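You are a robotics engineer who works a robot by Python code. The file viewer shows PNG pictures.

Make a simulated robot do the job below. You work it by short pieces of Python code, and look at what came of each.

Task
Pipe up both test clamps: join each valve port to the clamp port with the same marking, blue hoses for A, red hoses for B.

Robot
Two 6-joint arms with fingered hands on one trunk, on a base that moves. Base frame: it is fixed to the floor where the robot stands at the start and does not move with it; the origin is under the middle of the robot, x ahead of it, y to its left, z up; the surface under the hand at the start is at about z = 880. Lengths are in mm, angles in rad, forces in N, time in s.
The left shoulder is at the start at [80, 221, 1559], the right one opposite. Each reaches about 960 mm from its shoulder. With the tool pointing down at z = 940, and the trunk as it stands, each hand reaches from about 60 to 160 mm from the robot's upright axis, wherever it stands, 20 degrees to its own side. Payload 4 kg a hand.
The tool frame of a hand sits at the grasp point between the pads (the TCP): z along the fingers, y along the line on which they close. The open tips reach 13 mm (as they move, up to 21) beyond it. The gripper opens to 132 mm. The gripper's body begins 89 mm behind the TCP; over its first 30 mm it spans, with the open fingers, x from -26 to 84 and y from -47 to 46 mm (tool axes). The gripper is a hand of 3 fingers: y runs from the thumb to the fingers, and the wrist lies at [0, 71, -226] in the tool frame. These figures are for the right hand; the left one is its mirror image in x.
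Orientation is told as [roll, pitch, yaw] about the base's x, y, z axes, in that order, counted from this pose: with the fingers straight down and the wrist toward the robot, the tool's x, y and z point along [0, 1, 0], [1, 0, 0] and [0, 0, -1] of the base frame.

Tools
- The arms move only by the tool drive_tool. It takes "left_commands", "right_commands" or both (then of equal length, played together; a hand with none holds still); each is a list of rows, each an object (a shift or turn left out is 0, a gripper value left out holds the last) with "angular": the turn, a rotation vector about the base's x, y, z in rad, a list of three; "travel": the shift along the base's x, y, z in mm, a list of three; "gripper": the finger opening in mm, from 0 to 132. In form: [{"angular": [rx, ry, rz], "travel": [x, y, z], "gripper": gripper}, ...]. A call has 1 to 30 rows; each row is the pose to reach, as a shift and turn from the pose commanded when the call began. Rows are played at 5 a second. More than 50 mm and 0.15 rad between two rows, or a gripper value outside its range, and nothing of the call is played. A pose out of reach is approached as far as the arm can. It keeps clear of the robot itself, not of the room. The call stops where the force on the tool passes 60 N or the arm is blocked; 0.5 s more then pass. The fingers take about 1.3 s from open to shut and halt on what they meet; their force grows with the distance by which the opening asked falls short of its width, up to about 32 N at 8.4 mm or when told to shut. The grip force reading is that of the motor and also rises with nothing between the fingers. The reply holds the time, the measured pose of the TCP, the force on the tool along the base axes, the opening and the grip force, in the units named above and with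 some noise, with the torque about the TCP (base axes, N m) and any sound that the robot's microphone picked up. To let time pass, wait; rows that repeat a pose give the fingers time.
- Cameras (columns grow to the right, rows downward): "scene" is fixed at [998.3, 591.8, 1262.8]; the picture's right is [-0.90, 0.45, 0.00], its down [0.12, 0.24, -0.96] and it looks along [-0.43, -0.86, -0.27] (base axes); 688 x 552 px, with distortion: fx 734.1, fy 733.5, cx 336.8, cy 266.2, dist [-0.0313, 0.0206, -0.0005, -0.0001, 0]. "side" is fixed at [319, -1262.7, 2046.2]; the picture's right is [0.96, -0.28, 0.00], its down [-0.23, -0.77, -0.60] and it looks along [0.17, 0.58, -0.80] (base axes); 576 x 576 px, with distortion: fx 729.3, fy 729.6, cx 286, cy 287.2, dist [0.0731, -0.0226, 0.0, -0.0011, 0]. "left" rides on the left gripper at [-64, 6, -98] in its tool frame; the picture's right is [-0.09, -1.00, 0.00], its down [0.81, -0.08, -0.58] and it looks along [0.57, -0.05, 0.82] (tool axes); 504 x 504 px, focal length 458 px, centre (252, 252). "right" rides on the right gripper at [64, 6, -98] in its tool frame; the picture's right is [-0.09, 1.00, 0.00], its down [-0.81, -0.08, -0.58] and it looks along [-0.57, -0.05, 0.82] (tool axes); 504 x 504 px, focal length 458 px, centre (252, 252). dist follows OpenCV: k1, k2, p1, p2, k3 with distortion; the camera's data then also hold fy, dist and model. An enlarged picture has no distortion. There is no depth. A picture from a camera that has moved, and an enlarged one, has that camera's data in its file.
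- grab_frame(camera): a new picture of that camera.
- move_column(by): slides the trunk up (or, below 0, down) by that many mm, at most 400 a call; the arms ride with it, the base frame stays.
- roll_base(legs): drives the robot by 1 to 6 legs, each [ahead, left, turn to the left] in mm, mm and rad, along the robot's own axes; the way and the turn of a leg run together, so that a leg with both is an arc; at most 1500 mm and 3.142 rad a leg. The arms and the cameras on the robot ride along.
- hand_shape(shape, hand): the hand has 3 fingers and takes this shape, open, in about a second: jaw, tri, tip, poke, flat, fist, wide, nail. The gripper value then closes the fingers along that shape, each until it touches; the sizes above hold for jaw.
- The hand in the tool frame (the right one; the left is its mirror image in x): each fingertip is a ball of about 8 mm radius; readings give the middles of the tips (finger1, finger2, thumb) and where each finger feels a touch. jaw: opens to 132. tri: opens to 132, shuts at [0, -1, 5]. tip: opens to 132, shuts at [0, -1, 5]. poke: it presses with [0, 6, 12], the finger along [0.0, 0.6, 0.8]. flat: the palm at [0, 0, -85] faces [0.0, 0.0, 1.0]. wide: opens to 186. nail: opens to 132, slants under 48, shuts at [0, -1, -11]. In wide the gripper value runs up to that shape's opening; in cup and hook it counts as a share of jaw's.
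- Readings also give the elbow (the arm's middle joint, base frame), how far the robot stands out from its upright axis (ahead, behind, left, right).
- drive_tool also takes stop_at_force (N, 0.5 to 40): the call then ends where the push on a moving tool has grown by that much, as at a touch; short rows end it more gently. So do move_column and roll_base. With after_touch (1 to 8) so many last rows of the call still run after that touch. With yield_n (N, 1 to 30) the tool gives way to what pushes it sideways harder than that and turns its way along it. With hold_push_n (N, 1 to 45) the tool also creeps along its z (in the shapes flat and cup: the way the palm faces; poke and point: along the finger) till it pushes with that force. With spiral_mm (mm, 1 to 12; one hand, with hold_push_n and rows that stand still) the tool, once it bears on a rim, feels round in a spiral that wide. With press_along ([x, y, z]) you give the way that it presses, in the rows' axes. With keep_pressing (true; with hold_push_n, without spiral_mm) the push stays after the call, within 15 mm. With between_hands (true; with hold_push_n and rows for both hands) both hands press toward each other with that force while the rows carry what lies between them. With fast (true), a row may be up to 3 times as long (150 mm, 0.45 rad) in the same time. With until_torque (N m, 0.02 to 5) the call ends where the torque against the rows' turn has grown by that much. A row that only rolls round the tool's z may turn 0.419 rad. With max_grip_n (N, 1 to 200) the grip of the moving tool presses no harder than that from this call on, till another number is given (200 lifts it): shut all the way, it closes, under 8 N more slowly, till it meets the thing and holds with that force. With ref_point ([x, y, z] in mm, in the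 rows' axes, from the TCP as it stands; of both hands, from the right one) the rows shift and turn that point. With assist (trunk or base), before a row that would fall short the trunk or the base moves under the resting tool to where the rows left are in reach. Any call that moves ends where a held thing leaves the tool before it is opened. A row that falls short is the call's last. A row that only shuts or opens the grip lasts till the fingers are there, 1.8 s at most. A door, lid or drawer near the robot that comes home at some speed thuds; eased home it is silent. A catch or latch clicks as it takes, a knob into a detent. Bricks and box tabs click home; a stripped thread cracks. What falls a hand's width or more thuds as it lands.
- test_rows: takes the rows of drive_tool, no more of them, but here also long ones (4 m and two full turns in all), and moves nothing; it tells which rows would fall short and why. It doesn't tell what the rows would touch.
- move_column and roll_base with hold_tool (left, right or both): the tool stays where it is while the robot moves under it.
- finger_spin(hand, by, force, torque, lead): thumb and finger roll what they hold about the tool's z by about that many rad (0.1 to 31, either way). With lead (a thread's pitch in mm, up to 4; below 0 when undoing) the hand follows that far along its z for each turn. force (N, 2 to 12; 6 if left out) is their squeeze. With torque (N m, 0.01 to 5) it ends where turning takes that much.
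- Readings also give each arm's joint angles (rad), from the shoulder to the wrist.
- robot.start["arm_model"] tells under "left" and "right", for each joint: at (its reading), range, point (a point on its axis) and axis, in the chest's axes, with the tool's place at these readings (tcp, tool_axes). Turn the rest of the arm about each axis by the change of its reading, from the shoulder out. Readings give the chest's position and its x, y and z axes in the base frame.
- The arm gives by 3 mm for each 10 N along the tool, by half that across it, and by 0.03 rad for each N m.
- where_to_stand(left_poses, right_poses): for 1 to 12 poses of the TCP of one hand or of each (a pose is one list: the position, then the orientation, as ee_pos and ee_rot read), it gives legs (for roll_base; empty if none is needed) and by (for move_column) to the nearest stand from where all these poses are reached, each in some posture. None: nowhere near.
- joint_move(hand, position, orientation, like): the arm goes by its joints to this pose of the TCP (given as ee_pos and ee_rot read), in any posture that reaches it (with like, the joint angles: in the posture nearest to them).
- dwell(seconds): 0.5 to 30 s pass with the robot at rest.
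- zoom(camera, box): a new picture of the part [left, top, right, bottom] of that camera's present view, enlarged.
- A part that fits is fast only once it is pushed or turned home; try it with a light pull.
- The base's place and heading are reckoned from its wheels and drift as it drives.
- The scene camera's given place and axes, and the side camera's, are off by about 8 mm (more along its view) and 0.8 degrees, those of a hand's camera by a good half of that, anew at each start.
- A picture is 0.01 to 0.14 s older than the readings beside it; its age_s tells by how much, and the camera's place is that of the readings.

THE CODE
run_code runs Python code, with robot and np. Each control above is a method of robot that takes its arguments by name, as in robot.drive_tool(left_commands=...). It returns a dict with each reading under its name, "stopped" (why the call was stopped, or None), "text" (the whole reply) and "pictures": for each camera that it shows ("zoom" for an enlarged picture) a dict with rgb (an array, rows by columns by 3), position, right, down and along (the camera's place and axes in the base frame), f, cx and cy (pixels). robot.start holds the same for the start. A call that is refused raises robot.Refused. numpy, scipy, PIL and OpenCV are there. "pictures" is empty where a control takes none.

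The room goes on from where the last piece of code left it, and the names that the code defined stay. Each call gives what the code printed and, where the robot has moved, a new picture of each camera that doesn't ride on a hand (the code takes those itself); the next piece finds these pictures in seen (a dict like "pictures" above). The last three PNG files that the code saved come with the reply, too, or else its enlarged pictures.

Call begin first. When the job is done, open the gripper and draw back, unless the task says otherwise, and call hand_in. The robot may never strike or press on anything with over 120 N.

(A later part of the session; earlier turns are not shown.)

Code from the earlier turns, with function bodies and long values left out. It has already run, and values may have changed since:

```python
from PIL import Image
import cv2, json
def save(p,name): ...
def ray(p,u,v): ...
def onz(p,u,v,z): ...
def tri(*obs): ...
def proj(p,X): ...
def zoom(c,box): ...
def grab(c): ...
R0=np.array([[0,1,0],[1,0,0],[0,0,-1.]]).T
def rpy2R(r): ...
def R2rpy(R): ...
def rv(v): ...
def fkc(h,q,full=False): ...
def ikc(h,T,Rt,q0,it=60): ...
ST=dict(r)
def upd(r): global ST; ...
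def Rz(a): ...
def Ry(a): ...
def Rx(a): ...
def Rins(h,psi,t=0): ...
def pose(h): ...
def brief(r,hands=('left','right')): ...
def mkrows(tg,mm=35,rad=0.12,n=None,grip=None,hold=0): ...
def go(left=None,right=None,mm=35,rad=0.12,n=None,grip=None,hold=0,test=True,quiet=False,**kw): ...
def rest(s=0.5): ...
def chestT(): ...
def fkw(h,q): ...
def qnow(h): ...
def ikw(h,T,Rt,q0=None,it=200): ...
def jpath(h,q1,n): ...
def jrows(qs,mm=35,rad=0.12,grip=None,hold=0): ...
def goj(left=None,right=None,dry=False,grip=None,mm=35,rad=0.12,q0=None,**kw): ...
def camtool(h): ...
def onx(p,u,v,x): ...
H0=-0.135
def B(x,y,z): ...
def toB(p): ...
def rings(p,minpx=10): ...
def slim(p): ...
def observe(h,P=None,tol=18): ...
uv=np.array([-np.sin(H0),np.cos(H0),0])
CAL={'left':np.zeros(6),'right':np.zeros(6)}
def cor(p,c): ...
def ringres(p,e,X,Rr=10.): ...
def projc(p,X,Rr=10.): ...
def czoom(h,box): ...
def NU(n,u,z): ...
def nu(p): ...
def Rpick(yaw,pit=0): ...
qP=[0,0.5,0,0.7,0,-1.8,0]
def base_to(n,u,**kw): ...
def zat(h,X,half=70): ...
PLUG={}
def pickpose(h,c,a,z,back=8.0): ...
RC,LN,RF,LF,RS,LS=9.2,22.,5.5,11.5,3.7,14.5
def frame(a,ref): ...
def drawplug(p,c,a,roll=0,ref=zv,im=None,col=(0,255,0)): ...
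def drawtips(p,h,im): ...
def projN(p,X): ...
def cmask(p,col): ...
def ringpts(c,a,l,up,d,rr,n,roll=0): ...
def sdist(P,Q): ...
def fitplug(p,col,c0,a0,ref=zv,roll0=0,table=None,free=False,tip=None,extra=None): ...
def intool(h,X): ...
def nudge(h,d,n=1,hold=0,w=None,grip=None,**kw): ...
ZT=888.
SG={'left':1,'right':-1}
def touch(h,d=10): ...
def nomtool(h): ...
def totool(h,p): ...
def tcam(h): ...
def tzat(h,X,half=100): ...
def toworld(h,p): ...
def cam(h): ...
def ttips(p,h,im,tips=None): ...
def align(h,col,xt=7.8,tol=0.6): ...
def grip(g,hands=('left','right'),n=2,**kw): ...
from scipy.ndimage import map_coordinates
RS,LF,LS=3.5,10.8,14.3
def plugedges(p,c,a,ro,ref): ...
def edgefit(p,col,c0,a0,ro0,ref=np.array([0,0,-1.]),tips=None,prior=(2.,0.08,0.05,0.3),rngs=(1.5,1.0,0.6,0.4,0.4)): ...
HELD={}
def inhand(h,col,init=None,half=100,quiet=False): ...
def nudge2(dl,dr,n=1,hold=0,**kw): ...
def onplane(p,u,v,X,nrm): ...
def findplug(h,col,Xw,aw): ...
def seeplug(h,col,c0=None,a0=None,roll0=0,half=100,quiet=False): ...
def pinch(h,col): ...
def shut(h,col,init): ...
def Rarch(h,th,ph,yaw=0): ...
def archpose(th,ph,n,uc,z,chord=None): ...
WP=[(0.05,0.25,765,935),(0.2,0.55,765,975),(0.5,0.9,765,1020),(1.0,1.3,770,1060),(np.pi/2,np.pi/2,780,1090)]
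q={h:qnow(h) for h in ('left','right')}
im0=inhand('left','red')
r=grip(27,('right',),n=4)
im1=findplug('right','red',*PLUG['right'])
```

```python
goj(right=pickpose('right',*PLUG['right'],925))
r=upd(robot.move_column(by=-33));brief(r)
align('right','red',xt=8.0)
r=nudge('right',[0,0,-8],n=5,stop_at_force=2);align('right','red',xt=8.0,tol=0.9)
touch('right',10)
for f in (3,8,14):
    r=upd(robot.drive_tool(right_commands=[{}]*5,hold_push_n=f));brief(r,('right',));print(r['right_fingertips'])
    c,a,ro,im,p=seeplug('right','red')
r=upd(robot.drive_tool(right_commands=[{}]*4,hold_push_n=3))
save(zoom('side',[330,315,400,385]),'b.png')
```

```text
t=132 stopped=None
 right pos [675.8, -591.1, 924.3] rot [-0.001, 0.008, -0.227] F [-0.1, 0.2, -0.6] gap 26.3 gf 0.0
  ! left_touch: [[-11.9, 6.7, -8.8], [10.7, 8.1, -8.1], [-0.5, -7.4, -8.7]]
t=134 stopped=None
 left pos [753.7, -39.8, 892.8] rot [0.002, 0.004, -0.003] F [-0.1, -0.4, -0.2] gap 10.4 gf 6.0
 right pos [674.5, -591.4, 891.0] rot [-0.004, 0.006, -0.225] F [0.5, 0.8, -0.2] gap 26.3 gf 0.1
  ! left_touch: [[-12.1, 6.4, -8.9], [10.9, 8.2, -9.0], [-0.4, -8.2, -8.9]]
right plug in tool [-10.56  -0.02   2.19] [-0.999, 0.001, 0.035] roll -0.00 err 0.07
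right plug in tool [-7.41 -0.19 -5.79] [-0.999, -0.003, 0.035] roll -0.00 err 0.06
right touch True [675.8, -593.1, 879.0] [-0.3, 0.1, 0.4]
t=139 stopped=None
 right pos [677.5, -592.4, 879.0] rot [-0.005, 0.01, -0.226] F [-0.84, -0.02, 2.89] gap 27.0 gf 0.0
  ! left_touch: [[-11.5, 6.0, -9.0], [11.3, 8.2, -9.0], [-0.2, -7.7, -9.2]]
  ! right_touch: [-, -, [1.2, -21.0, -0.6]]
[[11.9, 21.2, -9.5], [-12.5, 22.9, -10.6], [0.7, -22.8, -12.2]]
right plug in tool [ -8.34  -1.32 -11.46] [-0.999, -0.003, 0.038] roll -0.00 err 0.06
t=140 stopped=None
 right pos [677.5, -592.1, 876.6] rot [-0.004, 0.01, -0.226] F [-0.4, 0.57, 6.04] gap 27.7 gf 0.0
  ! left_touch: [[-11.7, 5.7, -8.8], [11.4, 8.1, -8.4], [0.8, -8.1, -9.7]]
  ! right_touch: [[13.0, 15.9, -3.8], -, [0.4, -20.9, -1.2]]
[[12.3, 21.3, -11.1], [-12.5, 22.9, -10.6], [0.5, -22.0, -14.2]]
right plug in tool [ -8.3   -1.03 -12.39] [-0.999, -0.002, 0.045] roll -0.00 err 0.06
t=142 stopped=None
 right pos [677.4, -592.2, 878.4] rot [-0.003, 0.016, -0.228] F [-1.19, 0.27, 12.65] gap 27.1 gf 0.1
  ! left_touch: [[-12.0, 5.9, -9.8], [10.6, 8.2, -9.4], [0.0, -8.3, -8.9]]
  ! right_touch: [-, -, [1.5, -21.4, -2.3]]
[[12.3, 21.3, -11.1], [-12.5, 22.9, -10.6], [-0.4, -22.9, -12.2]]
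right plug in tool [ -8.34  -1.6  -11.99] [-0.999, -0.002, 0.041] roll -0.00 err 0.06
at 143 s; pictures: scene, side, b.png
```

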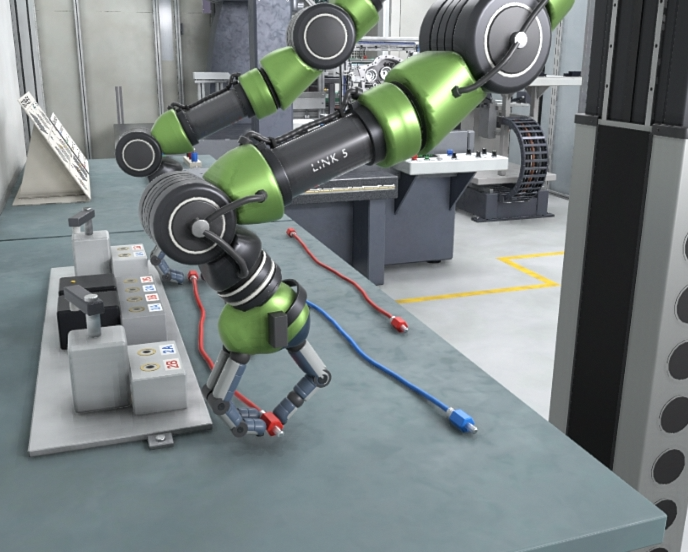

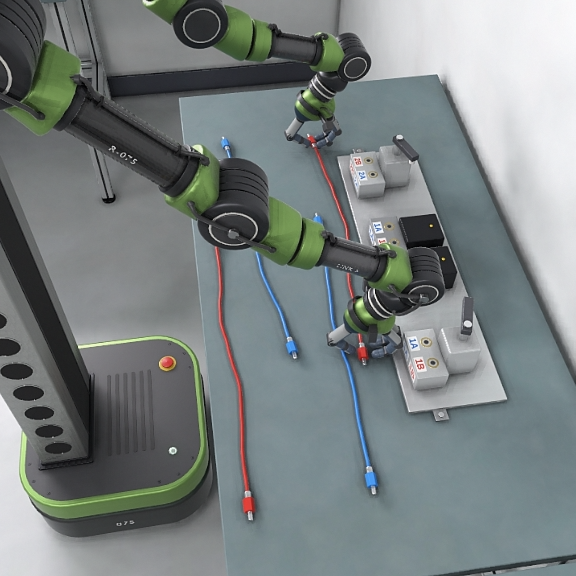

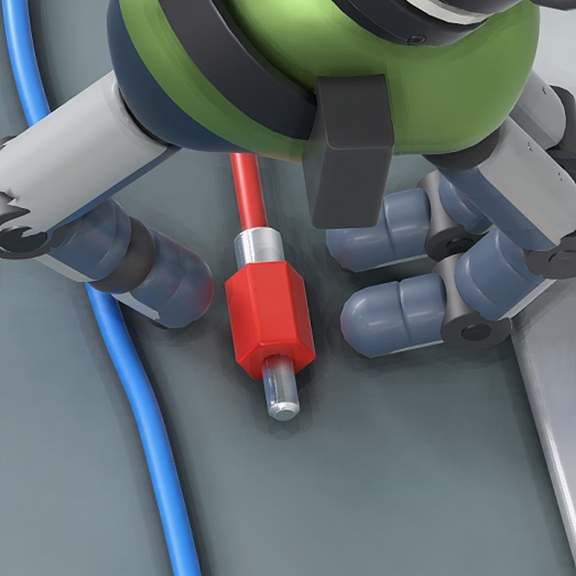

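```python
CAL['right'][2]+=1.5;CAL['left'][2]+=0.7
c,a,ro,im,p=seeplug('right','red')
r=upd(robot.drive_tool(right_commands=[{}]*3,hold_push_n=5))
r=upd(robot.drive_tool(right_commands=[{'gripper':0}]*4,hold_push_n=5,max_grip_n=5));brief(r,('right',));print(r['right_fingertips'])
inhand('right','red',(c*[1,0,1],a+[0,-0.05,0],ro))
r=nudge('right',NU(0,2,12),n=3,hold=2);brief(r,('right',))
for i in range(3):
    ims=[inhand(h,'red') for h in('left','right')]
    r=rest(6)
brief(r)
ims=[inhand(h,'red') for h in('left','right')]
Image.fromarray(np.hstack(ims)).save('a.png')
```

```text
right plug in tool [-9.48 -1.97 -8.8 ] [-0.999, -0.003, 0.034] roll 0.00 err 0.06
t=146 stopped=None
 right pos [676.1, -592.4, 877.8] rot [-0.004, 0.01, -0.225] F [-1.1, -0.18, 4.59] gap 12.6 gf 5.0
  ! left_touch: [[-12.3, 6.8, -9.3], [11.3, 8.2, -9.2], [0.6, -7.0, -9.2]]
  ! right_touch: [[11.7, 4.8, -10.3], [-11.2, 8.4, -10.0], [0.2, -11.7, -7.1]]
[[12.2, 12.0, -11.2], [-12.6, 14.2, -11.1], [-0.1, -16.3, -12.9]]
right held [ -7.9   -0.44 -12.2 ] [-0.993, -0.115, 0.021] roll 0.02 err 0.10 tip [-33.03  -3.36 -11.67]
t=147 stopped=None
 right pos [674.2, -591.3, 888.6] rot [-0.004, 0.009, -0.225] F [0.12, 0.04, 0.14] gap 12.4 gf 4.5
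  ! left_touch: [[-11.8, 6.0, -9.1], [11.2, 8.1, -9.0], [-0.3, -8.0, -9.0]]
  ! right_touch: [[12.6, 5.4, -10.3], [-10.9, 8.0, -10.2], [-0.4, -9.9, -8.7]]
left held [ 8.02 -0.77 -8.92] [0.997, -0.065, 0.03] roll 0.07 err 0.06 tip [33.26 -2.41 -8.16]
right held [ -8.09  -0.54 -11.55] [-0.993, -0.117, 0.029] roll -0.00 err 0.09 tip [-33.2  -3.5 -10.8]
left held [ 7.97 -0.64 -8.53] [0.997, -0.058, 0.049] roll 0.06 err 0.06 tip [33.2  -2.11 -7.31]
right held [ -8.16  -0.93 -11.55] [-0.991, -0.134, 0.024] roll -0.06 err 0.09 tip [-33.22  -4.31 -10.93]
left held [ 8.17 -0.8  -8.59] [0.998, -0.064, 0.024] roll 0.06 err 0.07 tip [33.41 -2.41 -7.99]
right held [ -8.18  -0.92 -11.52] [-0.991, -0.133, 0.023] roll -0.06 err 0.08 tip [-33.25  -4.29 -10.94]
t=165 stopped=None
 left pos [752.9, -39.6, 892.3] rot [0.002, 0.004, -0.004] F [-0.15, 0.22, -0.23] gap 10.9 gf 5.9
 right pos [674.5, -591.5, 888.6] rot [-0.004, 0.009, -0.226] F [0.08, -0.16, -0.26] gap 12.4 gf 5.1
  ! left_touch: [[-12.0, 6.4, -9.1], [10.8, 7.7, -8.0], [0.5, -8.6, -9.0]]
  ! right_touch: [[12.3, 4.9, -9.9], [-10.6, 7.0, -10.2], [-0.3, -10.2, -8.5]]
left held [ 8.15 -0.66 -8.39] [0.998, -0.059, 0.035] roll 0.06 err 0.07 tip [33.39 -2.14 -7.49]
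right held [ -8.18  -0.77 -11.42] [-0.992, -0.126, 0.025] roll -0.05 err 0.08 tip [-33.27  -3.96 -10.79]
at 165 s; pictures: scene, side, a.png
```

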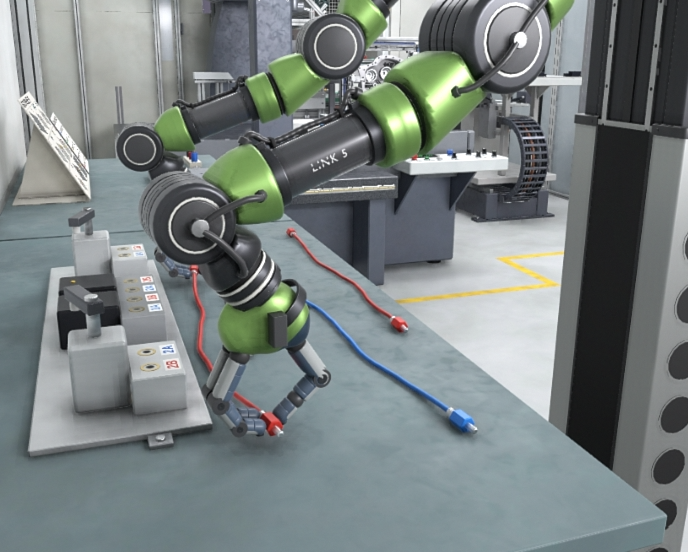

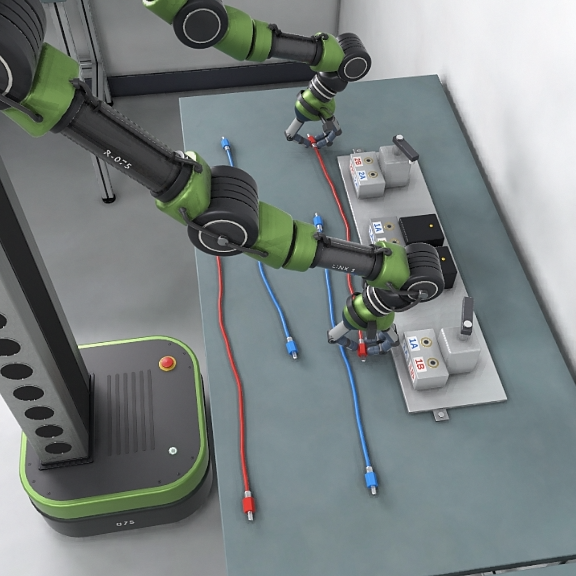

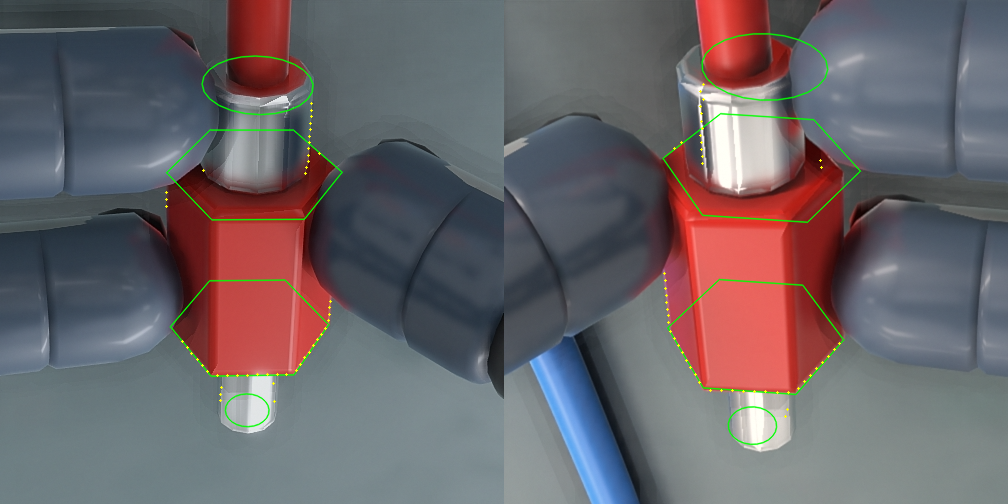

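```python
def edgescore(p,col,c,a,ro,tips,ref=np.array([0,0,-1.])):
    im=cv2.GaussianBlur(p['rgb'],(0,0),1.2).astype(float);sc=p['f']/np.linalg.norm(c-p['position'])
    E,Bk,Fr=plugedges(p,c,a,ro,ref);_,l,up=frame(a,ref)
    X=np.array([e[0] for e in E]);D=np.array([e[1] for e in E]);kinds=np.array([e[2] for e in E])
    q=projN(p,X);tq=projN(p,X+D*0.01)-q;tq/=np.linalg.norm(tq,axis=1)[:,None];nq=np.c_[-tq[:,1],tq[:,0]]
    sm=lambda Q:np.array([map_coordinates(im[...,ch],[Q[:,1],Q[:,0]],order=1,mode='nearest') for ch in range(3)]).T
    g=np.linalg.norm(sm(q+2*nq)-sm(q-2*nq),axis=1)
    return float(np.minimum(g,40).sum())
def inhand(h,col,init=None,half=100,quiet=False,multi=True):
    c0,a0,ro0=init or HELD.get(h) or (np.array([8.5*SG[h],-0.3,-10]),np.array([SG[h],-0.05,0.02]),0)
    p=tzat(h,c0,half);tips=ST[h+'_fingertips'];best=None
    starts=[(c0,a0,ro0)]
    if multi:
        for dy in (-1.2,0,1.2):
            for ay in (0,-0.08):
                a1=np.array([SG[h],ay,a0[2]]);starts.append((np.array([c0[0],-0.5+dy,c0[2]]),a1/np.linalg.norm(a1),ro0))
    for s in starts:
        try: res=edgefit(p,col,*s,tips=tips)
        except Exception as ex: continue
        scv=edgescore(p,col,*res[:3],tips)
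        if best is None or scv>best[0]: best=(scv,res)
    c,a,ro,im,e=best[1];HELD[h]=(c,a,ro)
    if not quiet: print(h,'held',c,np.round(a,3).tolist(),'roll %.2f err %.2f score %.0f'%(ro,e,best[0]),'tip',c+a*(LN/2+LS),'gap',ST[h+'_finger_gap'])
    return im
imr=inhand('right','red')
touch('left',16)
r=grip(27,('left',),n=3);r=nudge('left',[0,0,3],hold=1)
c,a,ro,im,p=seeplug('left','red')
Image.fromarray(np.hstack([im,imr])).save('a.png')
```

```text
right held [ -9.55  -1.6  -10.15] [-0.998, -0.052, 0.021] roll -0.08 err 0.06 score 4122 tip [-34.81  -2.93  -9.61] gap 12.4
left touch True [753.9, -39.3, 879.7] [-0.3, 0.0, 0.5]
left plug in tool [ 8.1  -0.61 -7.11] [0.998, -0.057, 0.038] roll -0.01 err 0.06
at 170 s; pictures: scene, side, a.png
```

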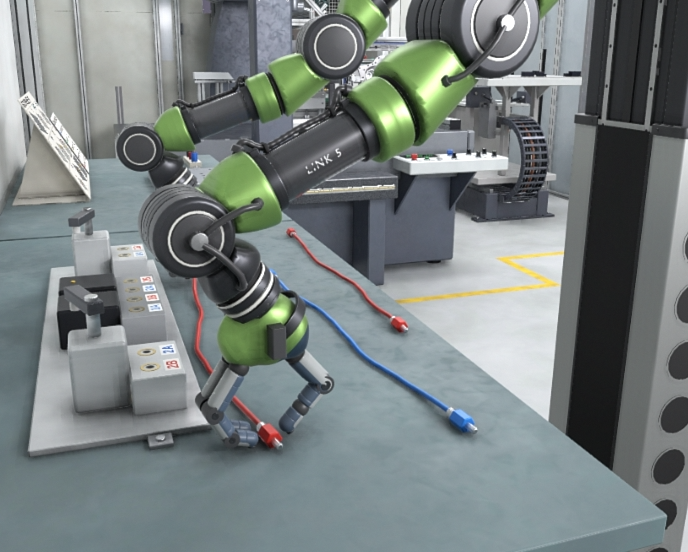

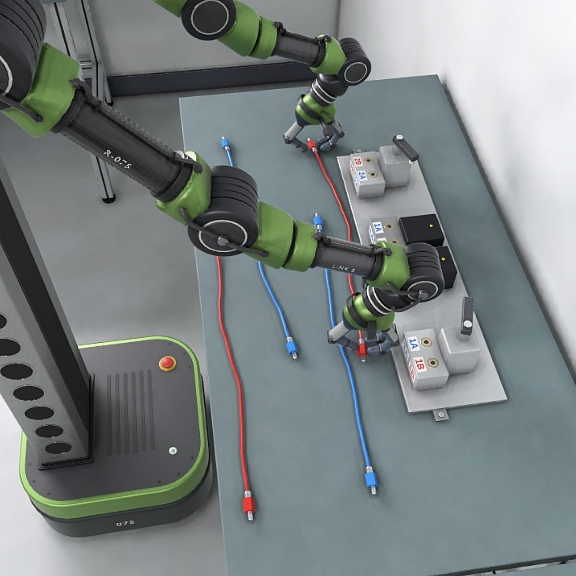

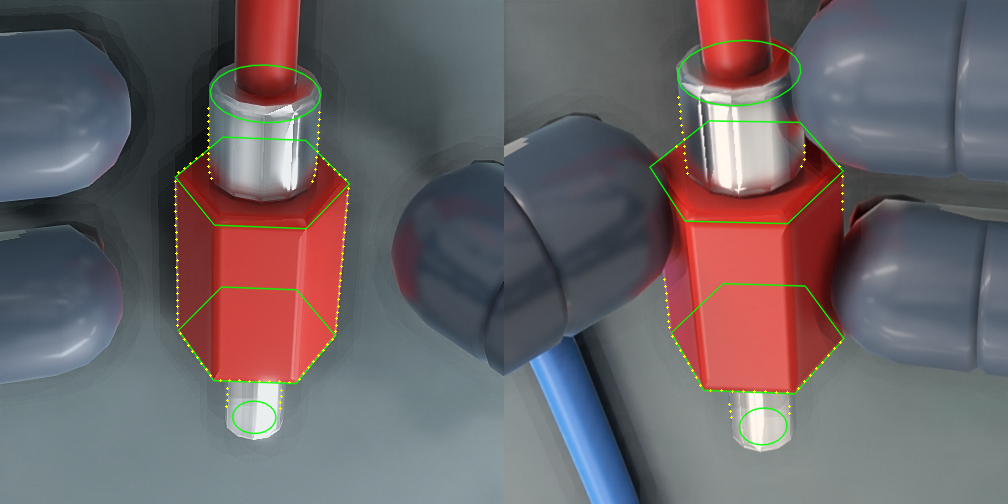

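```python
def pinch(h,col):
    touch(h,10)
    r=upd(robot.drive_tool(**{h+'_commands':[{}]*4},hold_push_n=4.5))
    c,a,ro,im,p=seeplug(h,col)
    if c[2]>-8.5 or abs(c[0]*SG[h]-8.3)>1.4: print('CHECK');return im
    r=upd(robot.drive_tool(**{h+'_commands':[{'gripper':0}]*4},hold_push_n=4.5,max_grip_n=5));print(r[h+'_fingertips'],r[h+'_finger_gap'],r[h+'_grip_force'])
    r=nudge(h,NU(0,-2*SG[h],12),n=3,hold=1);print(r['stopped'])
    return inhand(h,col,(c*[1,0,1],a,ro))
im=pinch('left','red')
assert ST['left_finger_gap']<16 and ST['left_finger_gap']>9
r=upd(robot.move_column(by=ST['trunk travel left (down, up)'][1]-3));brief(r)
ims=[im]+[inhand(h,'red') for h in('left','right')]
Image.fromarray(np.hstack(ims)).save('a.png')
```

```text
left touch True [753.4, -38.7, 879.4] [-0.7, -0.5, 0.7]
left plug in tool [ 8.17  0.38 -9.76] [0.998, -0.05, 0.036] roll -0.01 err 0.06
[[-12.4, 13.6, -11.5], [12.2, 14.9, -11.4], [0.5, -15.1, -13.5]] 14.2 4.8
None
left held [  7.62  -0.44 -10.45] [0.996, -0.074, 0.05] roll 0.03 err 0.07 score 4101 tip [32.82 -2.31 -9.19] gap 13.7
t=178 stopped=None
 left pos [751.6, -41.0, 921.1] rot [0.001, 0.003, -0.004] F [-0.4, -0.8, 0.2] gap 13.7 gf 5.3
 right pos [674.1, -591.0, 920.6] rot [-0.004, 0.009, -0.225] F [-0.4, 0.5, -0.2] gap 12.4 gf 5.1
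  ! left_touch: [[-11.3, 7.1, -10.2], [10.9, 8.5, -10.5], [-0.1, -9.2, -9.6]]
  ! right_touch: [[12.0, 6.0, -9.9], [-11.3, 6.2, -10.2], [-0.1, -9.3, -9.2]]
left held [  7.47  -0.41 -10.56] [0.997, -0.071, 0.045] roll 0.03 err 0.07 score 4088 tip [32.69 -2.2  -9.44] gap 13.7
right held [-9.74 -1.68 -9.91] [-0.998, -0.058, 0.012] roll -0.08 err 0.06 score 4335 tip [-35.    -3.14  -9.61] gap 12.4
at 178 s; pictures: scene, side, a.png
```

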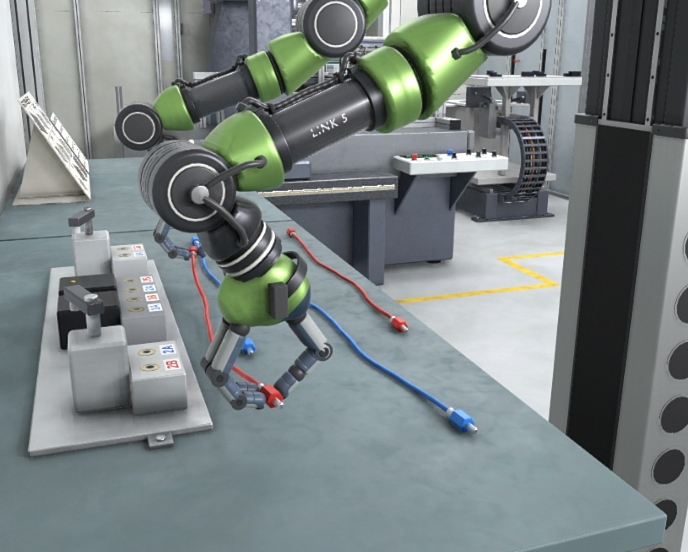

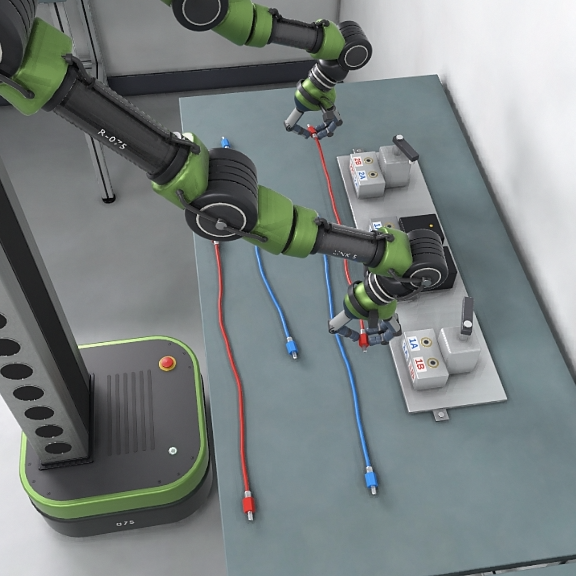

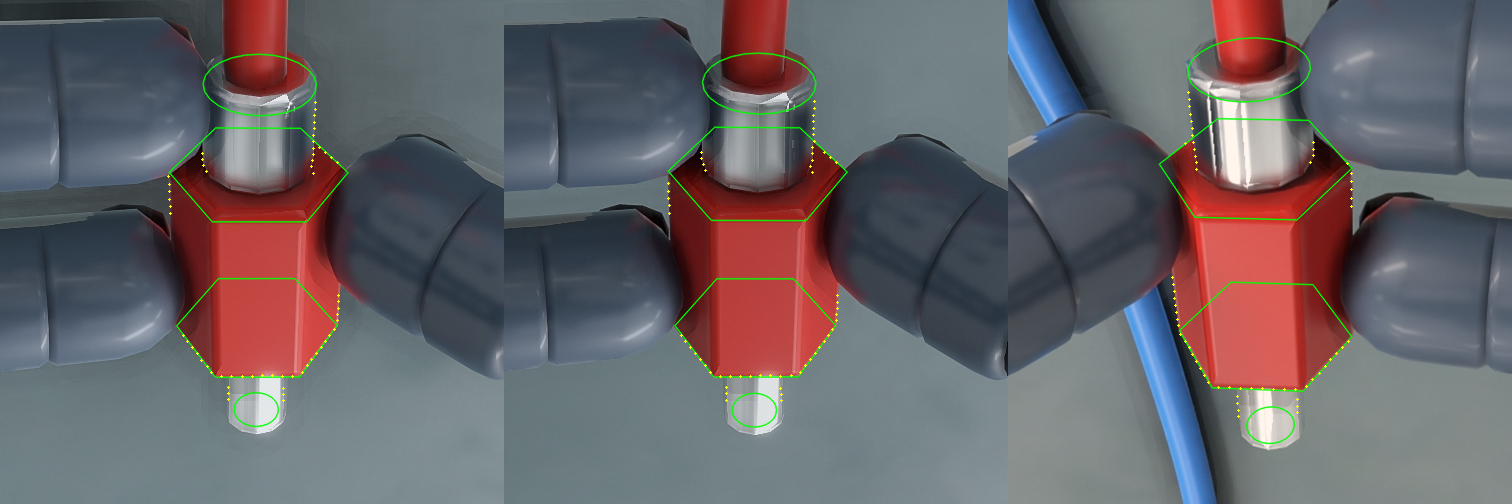

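```python
def archgo(wps,uc,col):
    ims=[]
    for th,ph,n_,z_ in wps:
        tg=archpose(th,ph,n_,uc,z_)
        r=goj(**tg,mm=15,rad=0.06)
        if r['stopped']: break
        ims.append(np.vstack([cv2.resize(inhand(h,col,multi=False),(378,378)) for h in('left','right')]))
    if ims: Image.fromarray(np.hstack(ims)).save('a.png')
def brief(r,hands=('left','right')):
    s='t=%.0f stopped=%s'%(r.get('clock',0),r.get('stopped'))
    for h in hands:
        s+='\n %s nu %s F(nu) %s gap %s gf %s'%(h,nu(np.array(r[h+'_ee_pos'])),nu(np.array(r.get(h+'_mean force',r[h+'_contact_force']))),r[h+'_finger_gap'],r[h+'_grip_force'])
    known=('clock','left_','right_','trunk travel','robot x','stands out','chest','left joints allow','right joints allow','stopped')
    for l in r['text'].split('\n'):
        if not l.startswith(known): s+='\n  ! '+l
    print(s)
archgo(WP[:3],-213,'red')
```

```text
t=180 stopped=None
 left nu [765.36  63.89 936.6 ] F(nu) [-0.16 -0.32 -1.  ] gap 13.7 gf 5.0
 right nu [ 766.6  -486.85  935.3 ] F(nu) [ 0.18  0.13 -0.5 ] gap 12.3 gf 5.4
left held [  7.47  -0.42 -10.6 ] [0.997, -0.072, 0.038] roll 0.02 err 0.07 score 3984 tip [32.68 -2.24 -9.65] gap 13.7
right held [-9.76 -1.65 -9.86] [-0.999, -0.053, -0.003] roll -0.08 err 0.06 score 4217 tip [-35.03  -2.99  -9.93] gap 12.3
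t=181 stopped=stopped in row 4 (left hand): the held thing left the tool; the commanded pose is now the measured one
 left nu [768.74  61.32 946.6 ] F(nu) [-0.01  0.1  -0.3 ] gap 1.1 gf 0.4
 right nu [ 766.56 -486.56  945.8 ] F(nu) [-0.5  -0.07 -0.1 ] gap 9.3 gf 4.9
at 181 s; pictures: scene, side, a.png
```

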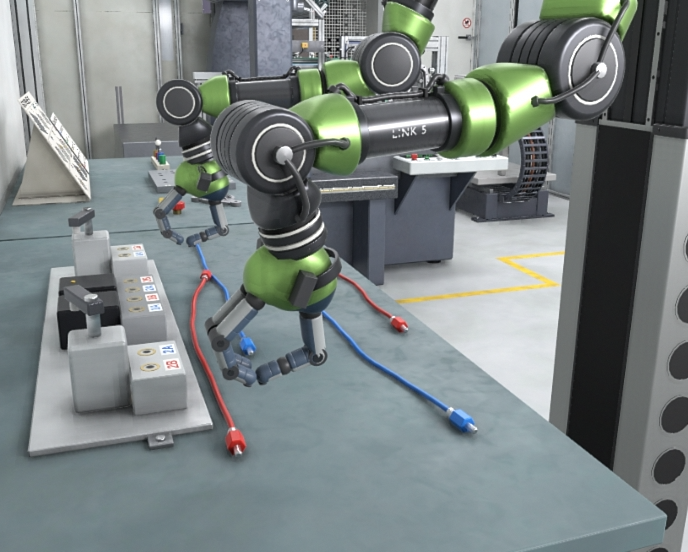

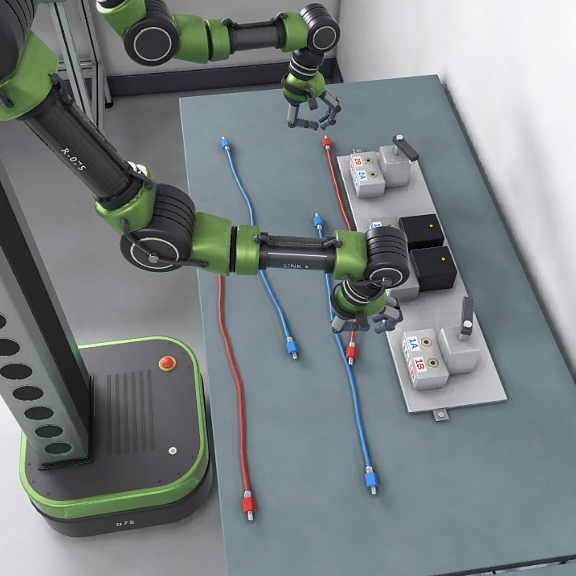

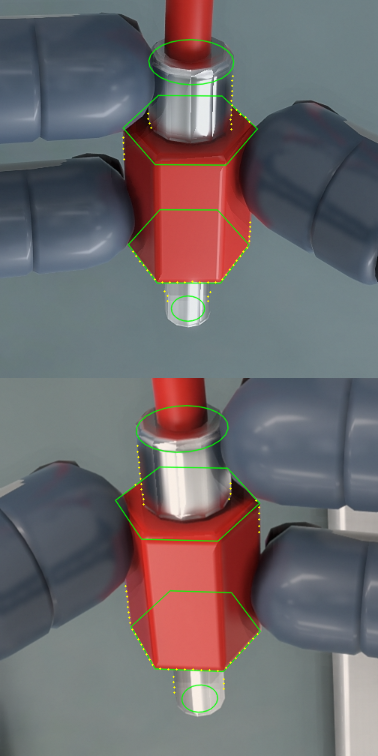

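```python
HELD.clear()
r=grip(30,n=4);brief(r)
Image.fromarray(np.hstack([grab('left')['rgb'],grab('right')['rgb']])).save('a.png')
save(zoom('scene',[130,220,430,470]),'b.png')
save(zoom('side',[290,290,420,420]),'c.png')
```

```text
t=183 stopped=None
 left nu [769.24  61.39 946.6 ] F(nu) [ 0.12 -0.04  0.03] gap 29.5 gf 0.0
 right nu [ 768.53 -487.7   944.  ] F(nu) [-0.11 -0.13 -0.04] gap 29.9 gf 0.0
at 183 s; pictures: scene, side, a.png, b.png, c.png
```

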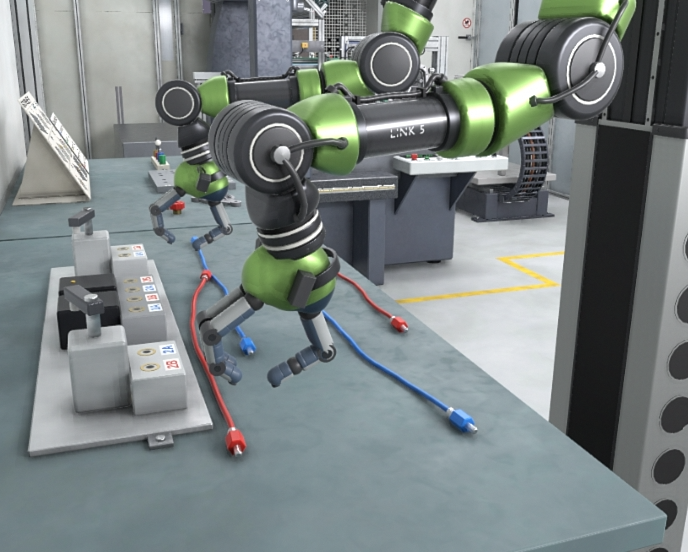

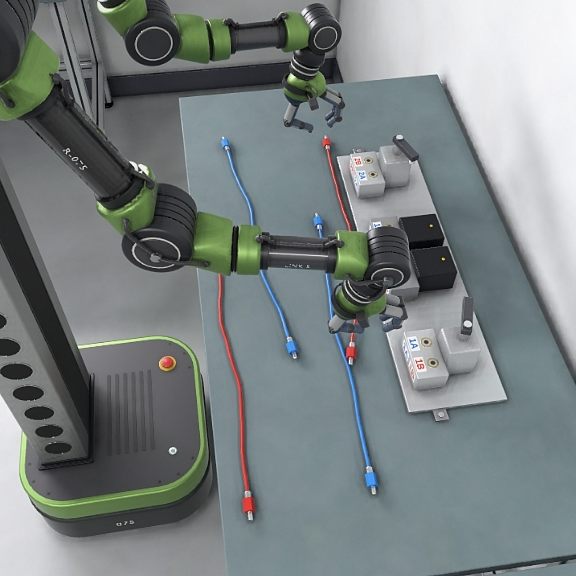

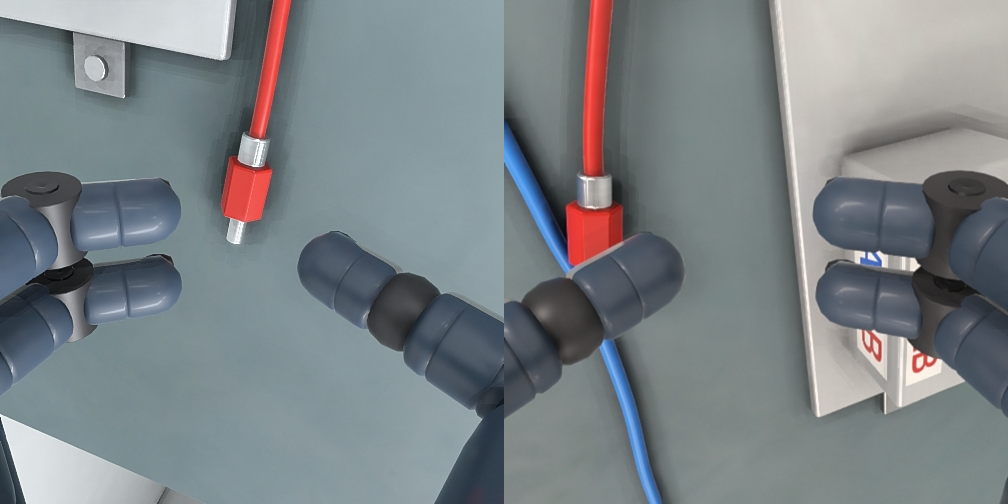

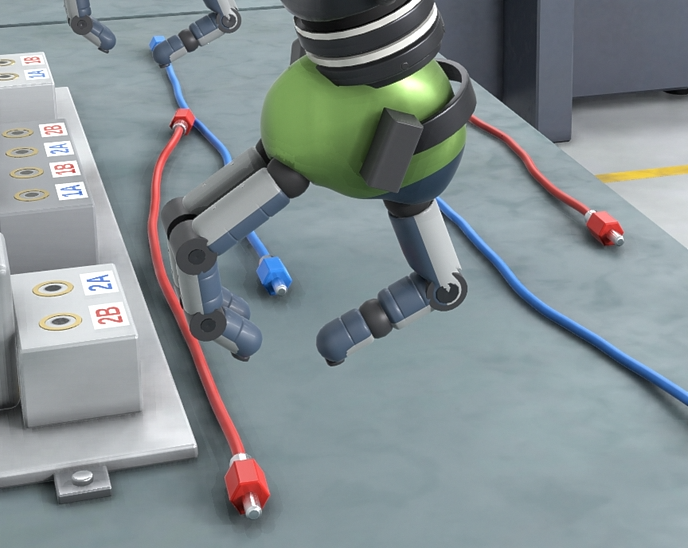

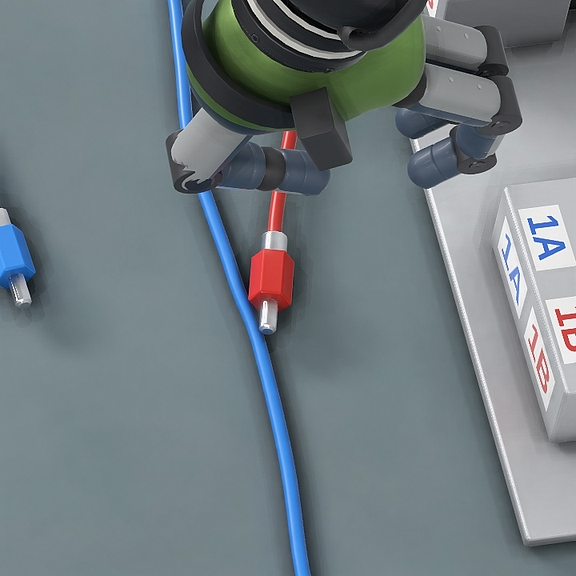

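```python
def park(uL=None,uR=None):
    b=ST['robot x, y, heading'];bn=nu(np.array([b[0],b[1],0]))
    z=ST['chest position'][2]-570
    return goj(left=(NU(bn[0]+570,bn[1]+280,z),Rpick(H0,-0.55)),right=(NU(bn[0]+570,bn[1]-280,z),Rpick(H0,-0.55)),q0={'left':qP,'right':qP})
park()
base_to(150,-450)
tg=dict(left=(NU(718,-180,935),Rpick(H0,-0.2)),right=(NU(712,-725,935),Rpick(H0,-0.2)))
for h in tg: print(ikw(h,*tg[h],qP)[:2])
goj(**tg);rest()
Image.fromarray(np.hstack([grab('left')['rgb'],grab('right')['rgb']])).save('a.png')
```

```text
t=185 stopped=None
 left nu [ 755.84   64.92 1011.7 ] F(nu) [-0.28  0.57  0.3 ] gap 29.5 gf 0.1
 right nu [ 750.24 -496.44 1012.5 ] F(nu) [0.47 0.27 0.3 ] gap 30.0 gf 0.1
base [ 148.63 -452.31    0.  ] -0.138 None
(array([ 0.09,  0.4 ,  0.  ,  1.04, -0.05, -1.94, -0.1 ]), np.float64(0.0019076034339741254))
(array([ 0.11,  0.37,  0.  ,  1.08, -0.06, -1.95, -0.11]), np.float64(0.002042235413539646))
t=189 stopped=None
 left nu [ 718.53 -177.51  933.4 ] F(nu) [ 0.4   0.05 -0.5 ] gap 29.5 gf 0.0
 right nu [ 711.44 -722.72  936.3 ] F(nu) [0.47 0.27 1.1 ] gap 30.0 gf 0.0
at 189 s; pictures: scene, side, a.png
```

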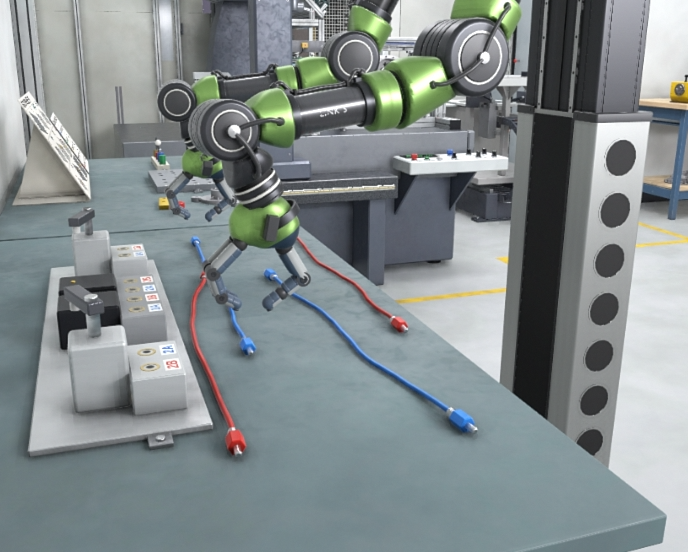

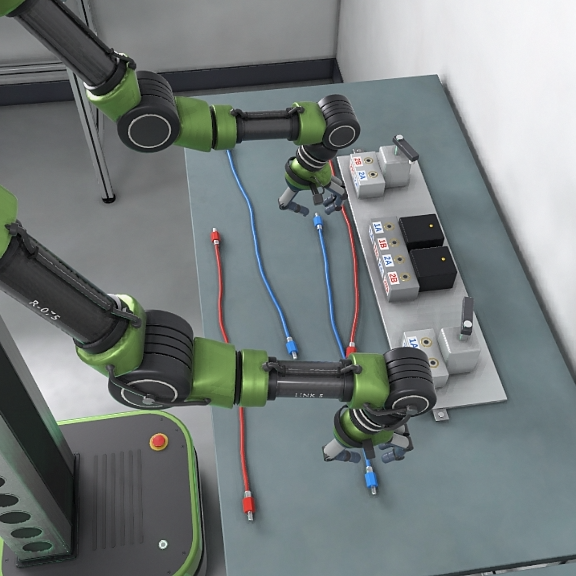

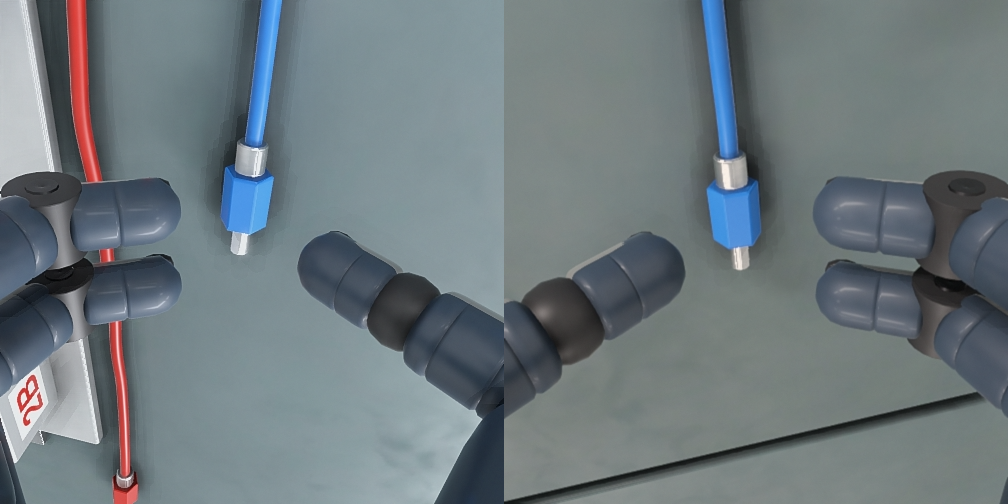

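```python
def locate(h,col,u,v,yaw=0):
    p=cam(h);X=onz(p,u,v,ZT);return findplug(h,col,X,Rz(yaw)@uv*SG[h])
ims=[locate('left','blue',247,200),locate('right','blue',230,212)]
def descend(col,hands=('left','right')):
    tg={h:pickpose(h,*PLUG[h],922,back=8.3) for h in hands}
    goj(**tg,grip=27)
    r=upd(robot.move_column(by=-31))
    for h in hands:
        align(h,col,xt=8.3);nudge(h,[0,0,885-pose(h)[0][2]],n=3,stop_at_force=2);align(h,col,xt=8.3,tol=0.9)
descend('blue')
ims.append(pinch('left','blue'))
Image.fromarray(np.hstack(ims)).save('a.png')
```

```text
left plug [ 725.08 -162.79  887.32] [0.018, 1.0, -0.001] err 0.11
right plug [ 711.71 -743.02  886.85] [-0.031, -1.0, -0.001] err 0.10
t=191 stopped=None
 left nu [ 725.86 -172.78  923.9 ] F(nu) [ 0.63 -0.22 -0.3 ] gap 27.2 gf 0.0
 right nu [ 714.24 -735.87  921.7 ] F(nu) [ 0.28 -0.57  0.4 ] gap 26.7 gf 0.0
left plug in tool [ 9.52 -2.81  4.54] [0.999, -0.002, 0.046] roll -0.01 err 0.06
left plug in tool [ 9.12  1.78 -2.55] [0.999, 0.0, 0.047] roll -0.01 err 0.06
right plug in tool [-8.27 -2.58  1.25] [-0.999, -0.009, 0.039] roll 0.02 err 0.06
right plug in tool [-6.78  0.92 -3.16] [-0.999, -0.006, 0.04] roll 0.02 err 0.06
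left touch True [694.3, -266.8, 878.3] [0.5, -0.3, 2.3]
left plug in tool [ 6.89  0.56 -9.99] [0.999, -0.0, 0.048] roll -0.00 err 0.06
CHECK
at 203 s; pictures: scene, side, a.png
```

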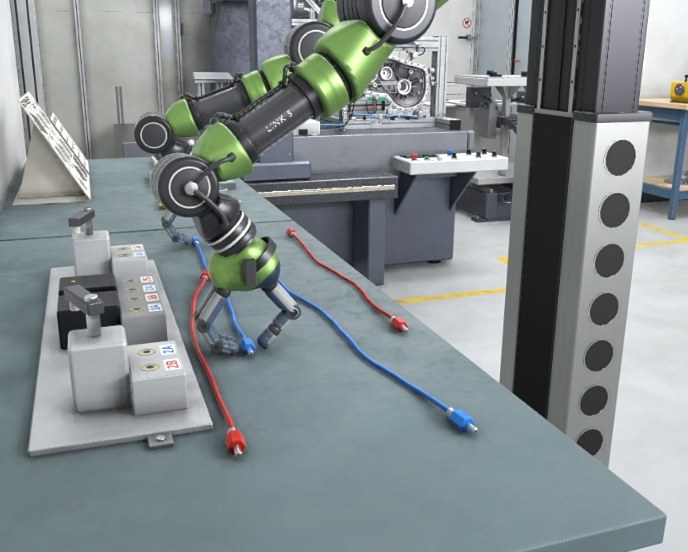

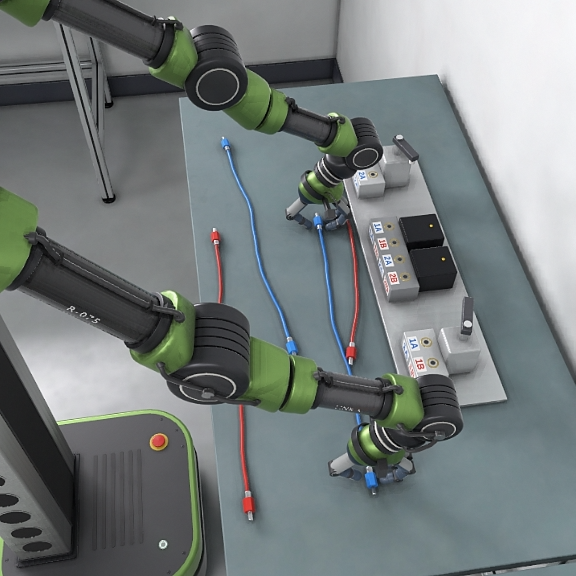

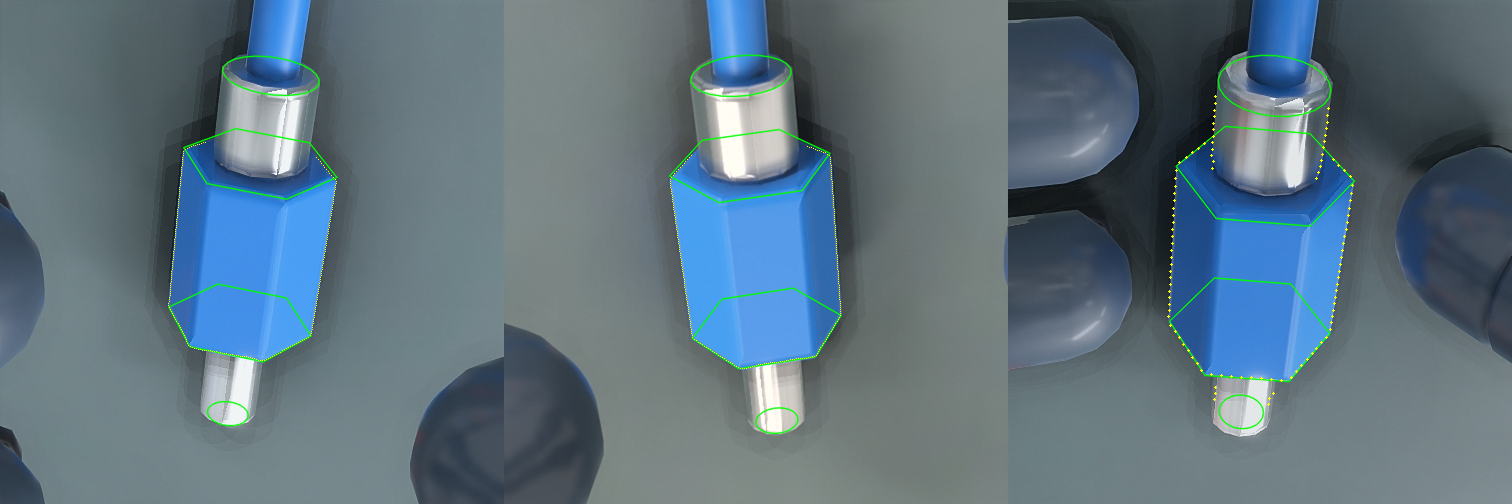

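```python
def shut(h,col,f=5,lift=15):
    c,a,ro,im,p=seeplug(h,col,quiet=True)
    r=upd(robot.drive_tool(**{h+'_commands':[{'gripper':0}]*4},hold_push_n=4.5,max_grip_n=f));print(r[h+'_fingertips'],r[h+'_finger_gap'],r[h+'_grip_force'])
    r=nudge(h,NU(0,-2*SG[h],lift),n=4,hold=1);print(r['stopped'])
    return inhand(h,col,(c*[1,0,1],a,ro))
def twist(h,ang,n=None):
    T,Rr=pose(h);ax=Rr[:,0]*np.sign(Rr[:,0]@uv);n=n or max(1,int(np.ceil(abs(ang)/0.04)))
    rows=[{'angular':(ax*ang*min(1,(i+1)/n)).tolist()} for i in range(n+1)]
    t=robot.test_rows(**{h+'_commands':rows})['text']
    if 'would fall short' in t: print(t)
    return upd(robot.drive_tool(**{h+'_commands':rows},ref_point=(Rr@np.array([0,0,-10.])).tolist()))
ims=[shut('left','blue')]
c,a,ro,im,p=seeplug('right','blue')
for i in range(5):
    r=twist('left',-0.1)
    if r['stopped']: print(r['stopped']);break
    iml=inhand('left','blue',multi=False);c,a,ro,im,p=seeplug('right','blue',c,a,ro)
    if abs(HELD['left'][2])>0.15: break
brief(ST);print(qnow('left'))
Image.fromarray(np.hstack(ims+[iml,im])).save('a.png')
```

```text
[[-11.7, 13.0, -11.7], [12.3, 14.8, -10.6], [0.4, -14.4, -13.1]] 13.0 4.6
None
left held [  7.29  -0.33 -10.62] [0.997, -0.056, 0.054] roll 0.01 err 0.07 score 3726 tip [32.52 -1.74 -9.26] gap 13.1
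right plug in tool [-9.87  0.92 -3.71] [-0.999, -0.006, 0.04] roll 0.01 err 0.06
left held [  7.4   -0.34 -10.5 ] [0.997, -0.055, 0.054] roll 0.01 err 0.06 score 3650 tip [32.62 -1.72 -9.13] gap 13.1
right plug in tool [-10.05   1.01  -3.83] [-0.999, -0.006, 0.041] roll 0.01 err 0.06
left held [  7.42  -0.34 -10.44] [0.997, -0.055, 0.056] roll 0.01 err 0.07 score 3763 tip [32.64 -1.72 -9.03] gap 13.1
right plug in tool [-9.85  1.28 -3.58] [-0.999, -0.005, 0.04] roll 0.01 err 0.06
left held [  7.35  -0.32 -10.48] [0.997, -0.055, 0.046] roll 0.01 err 0.07 score 3769 tip [32.58 -1.7  -9.31] gap 13.1
right plug in tool [-9.84  1.29 -3.7 ] [-0.999, -0.006, 0.041] roll 0.01 err 0.06
left held [  7.25  -0.31 -10.48] [0.998, -0.052, 0.039] roll 0.01 err 0.06 score 3557 tip [32.5  -1.63 -9.5 ] gap 13.1
right plug in tool [-10.14   0.35  -3.98] [-0.999, -0.009, 0.031] roll -0.11 err 0.06
left held [  7.55  -0.34 -10.14] [0.998, -0.051, 0.042] roll 0.01 err 0.05 score 3664 tip [32.8  -1.64 -9.07] gap 13.1
right plug in tool [-9.25 -1.04 -4.62] [-0.999, -0.008, 0.033] roll -0.29 err 0.07
t=213 stopped=None
 left nu [ 725.41 -171.73  894.  ] F(nu) [-0.46 -0.44  3.45] gap 13.1 gf 5.1
 right nu [ 709.87 -734.14  884.9 ] F(nu) [0.08 0.   0.19] gap 26.7 gf 0.1
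[ 0.12  0.21  0.    1.28 -0.03 -1.68 -0.14]
at 213 s; pictures: scene, side, a.png
```

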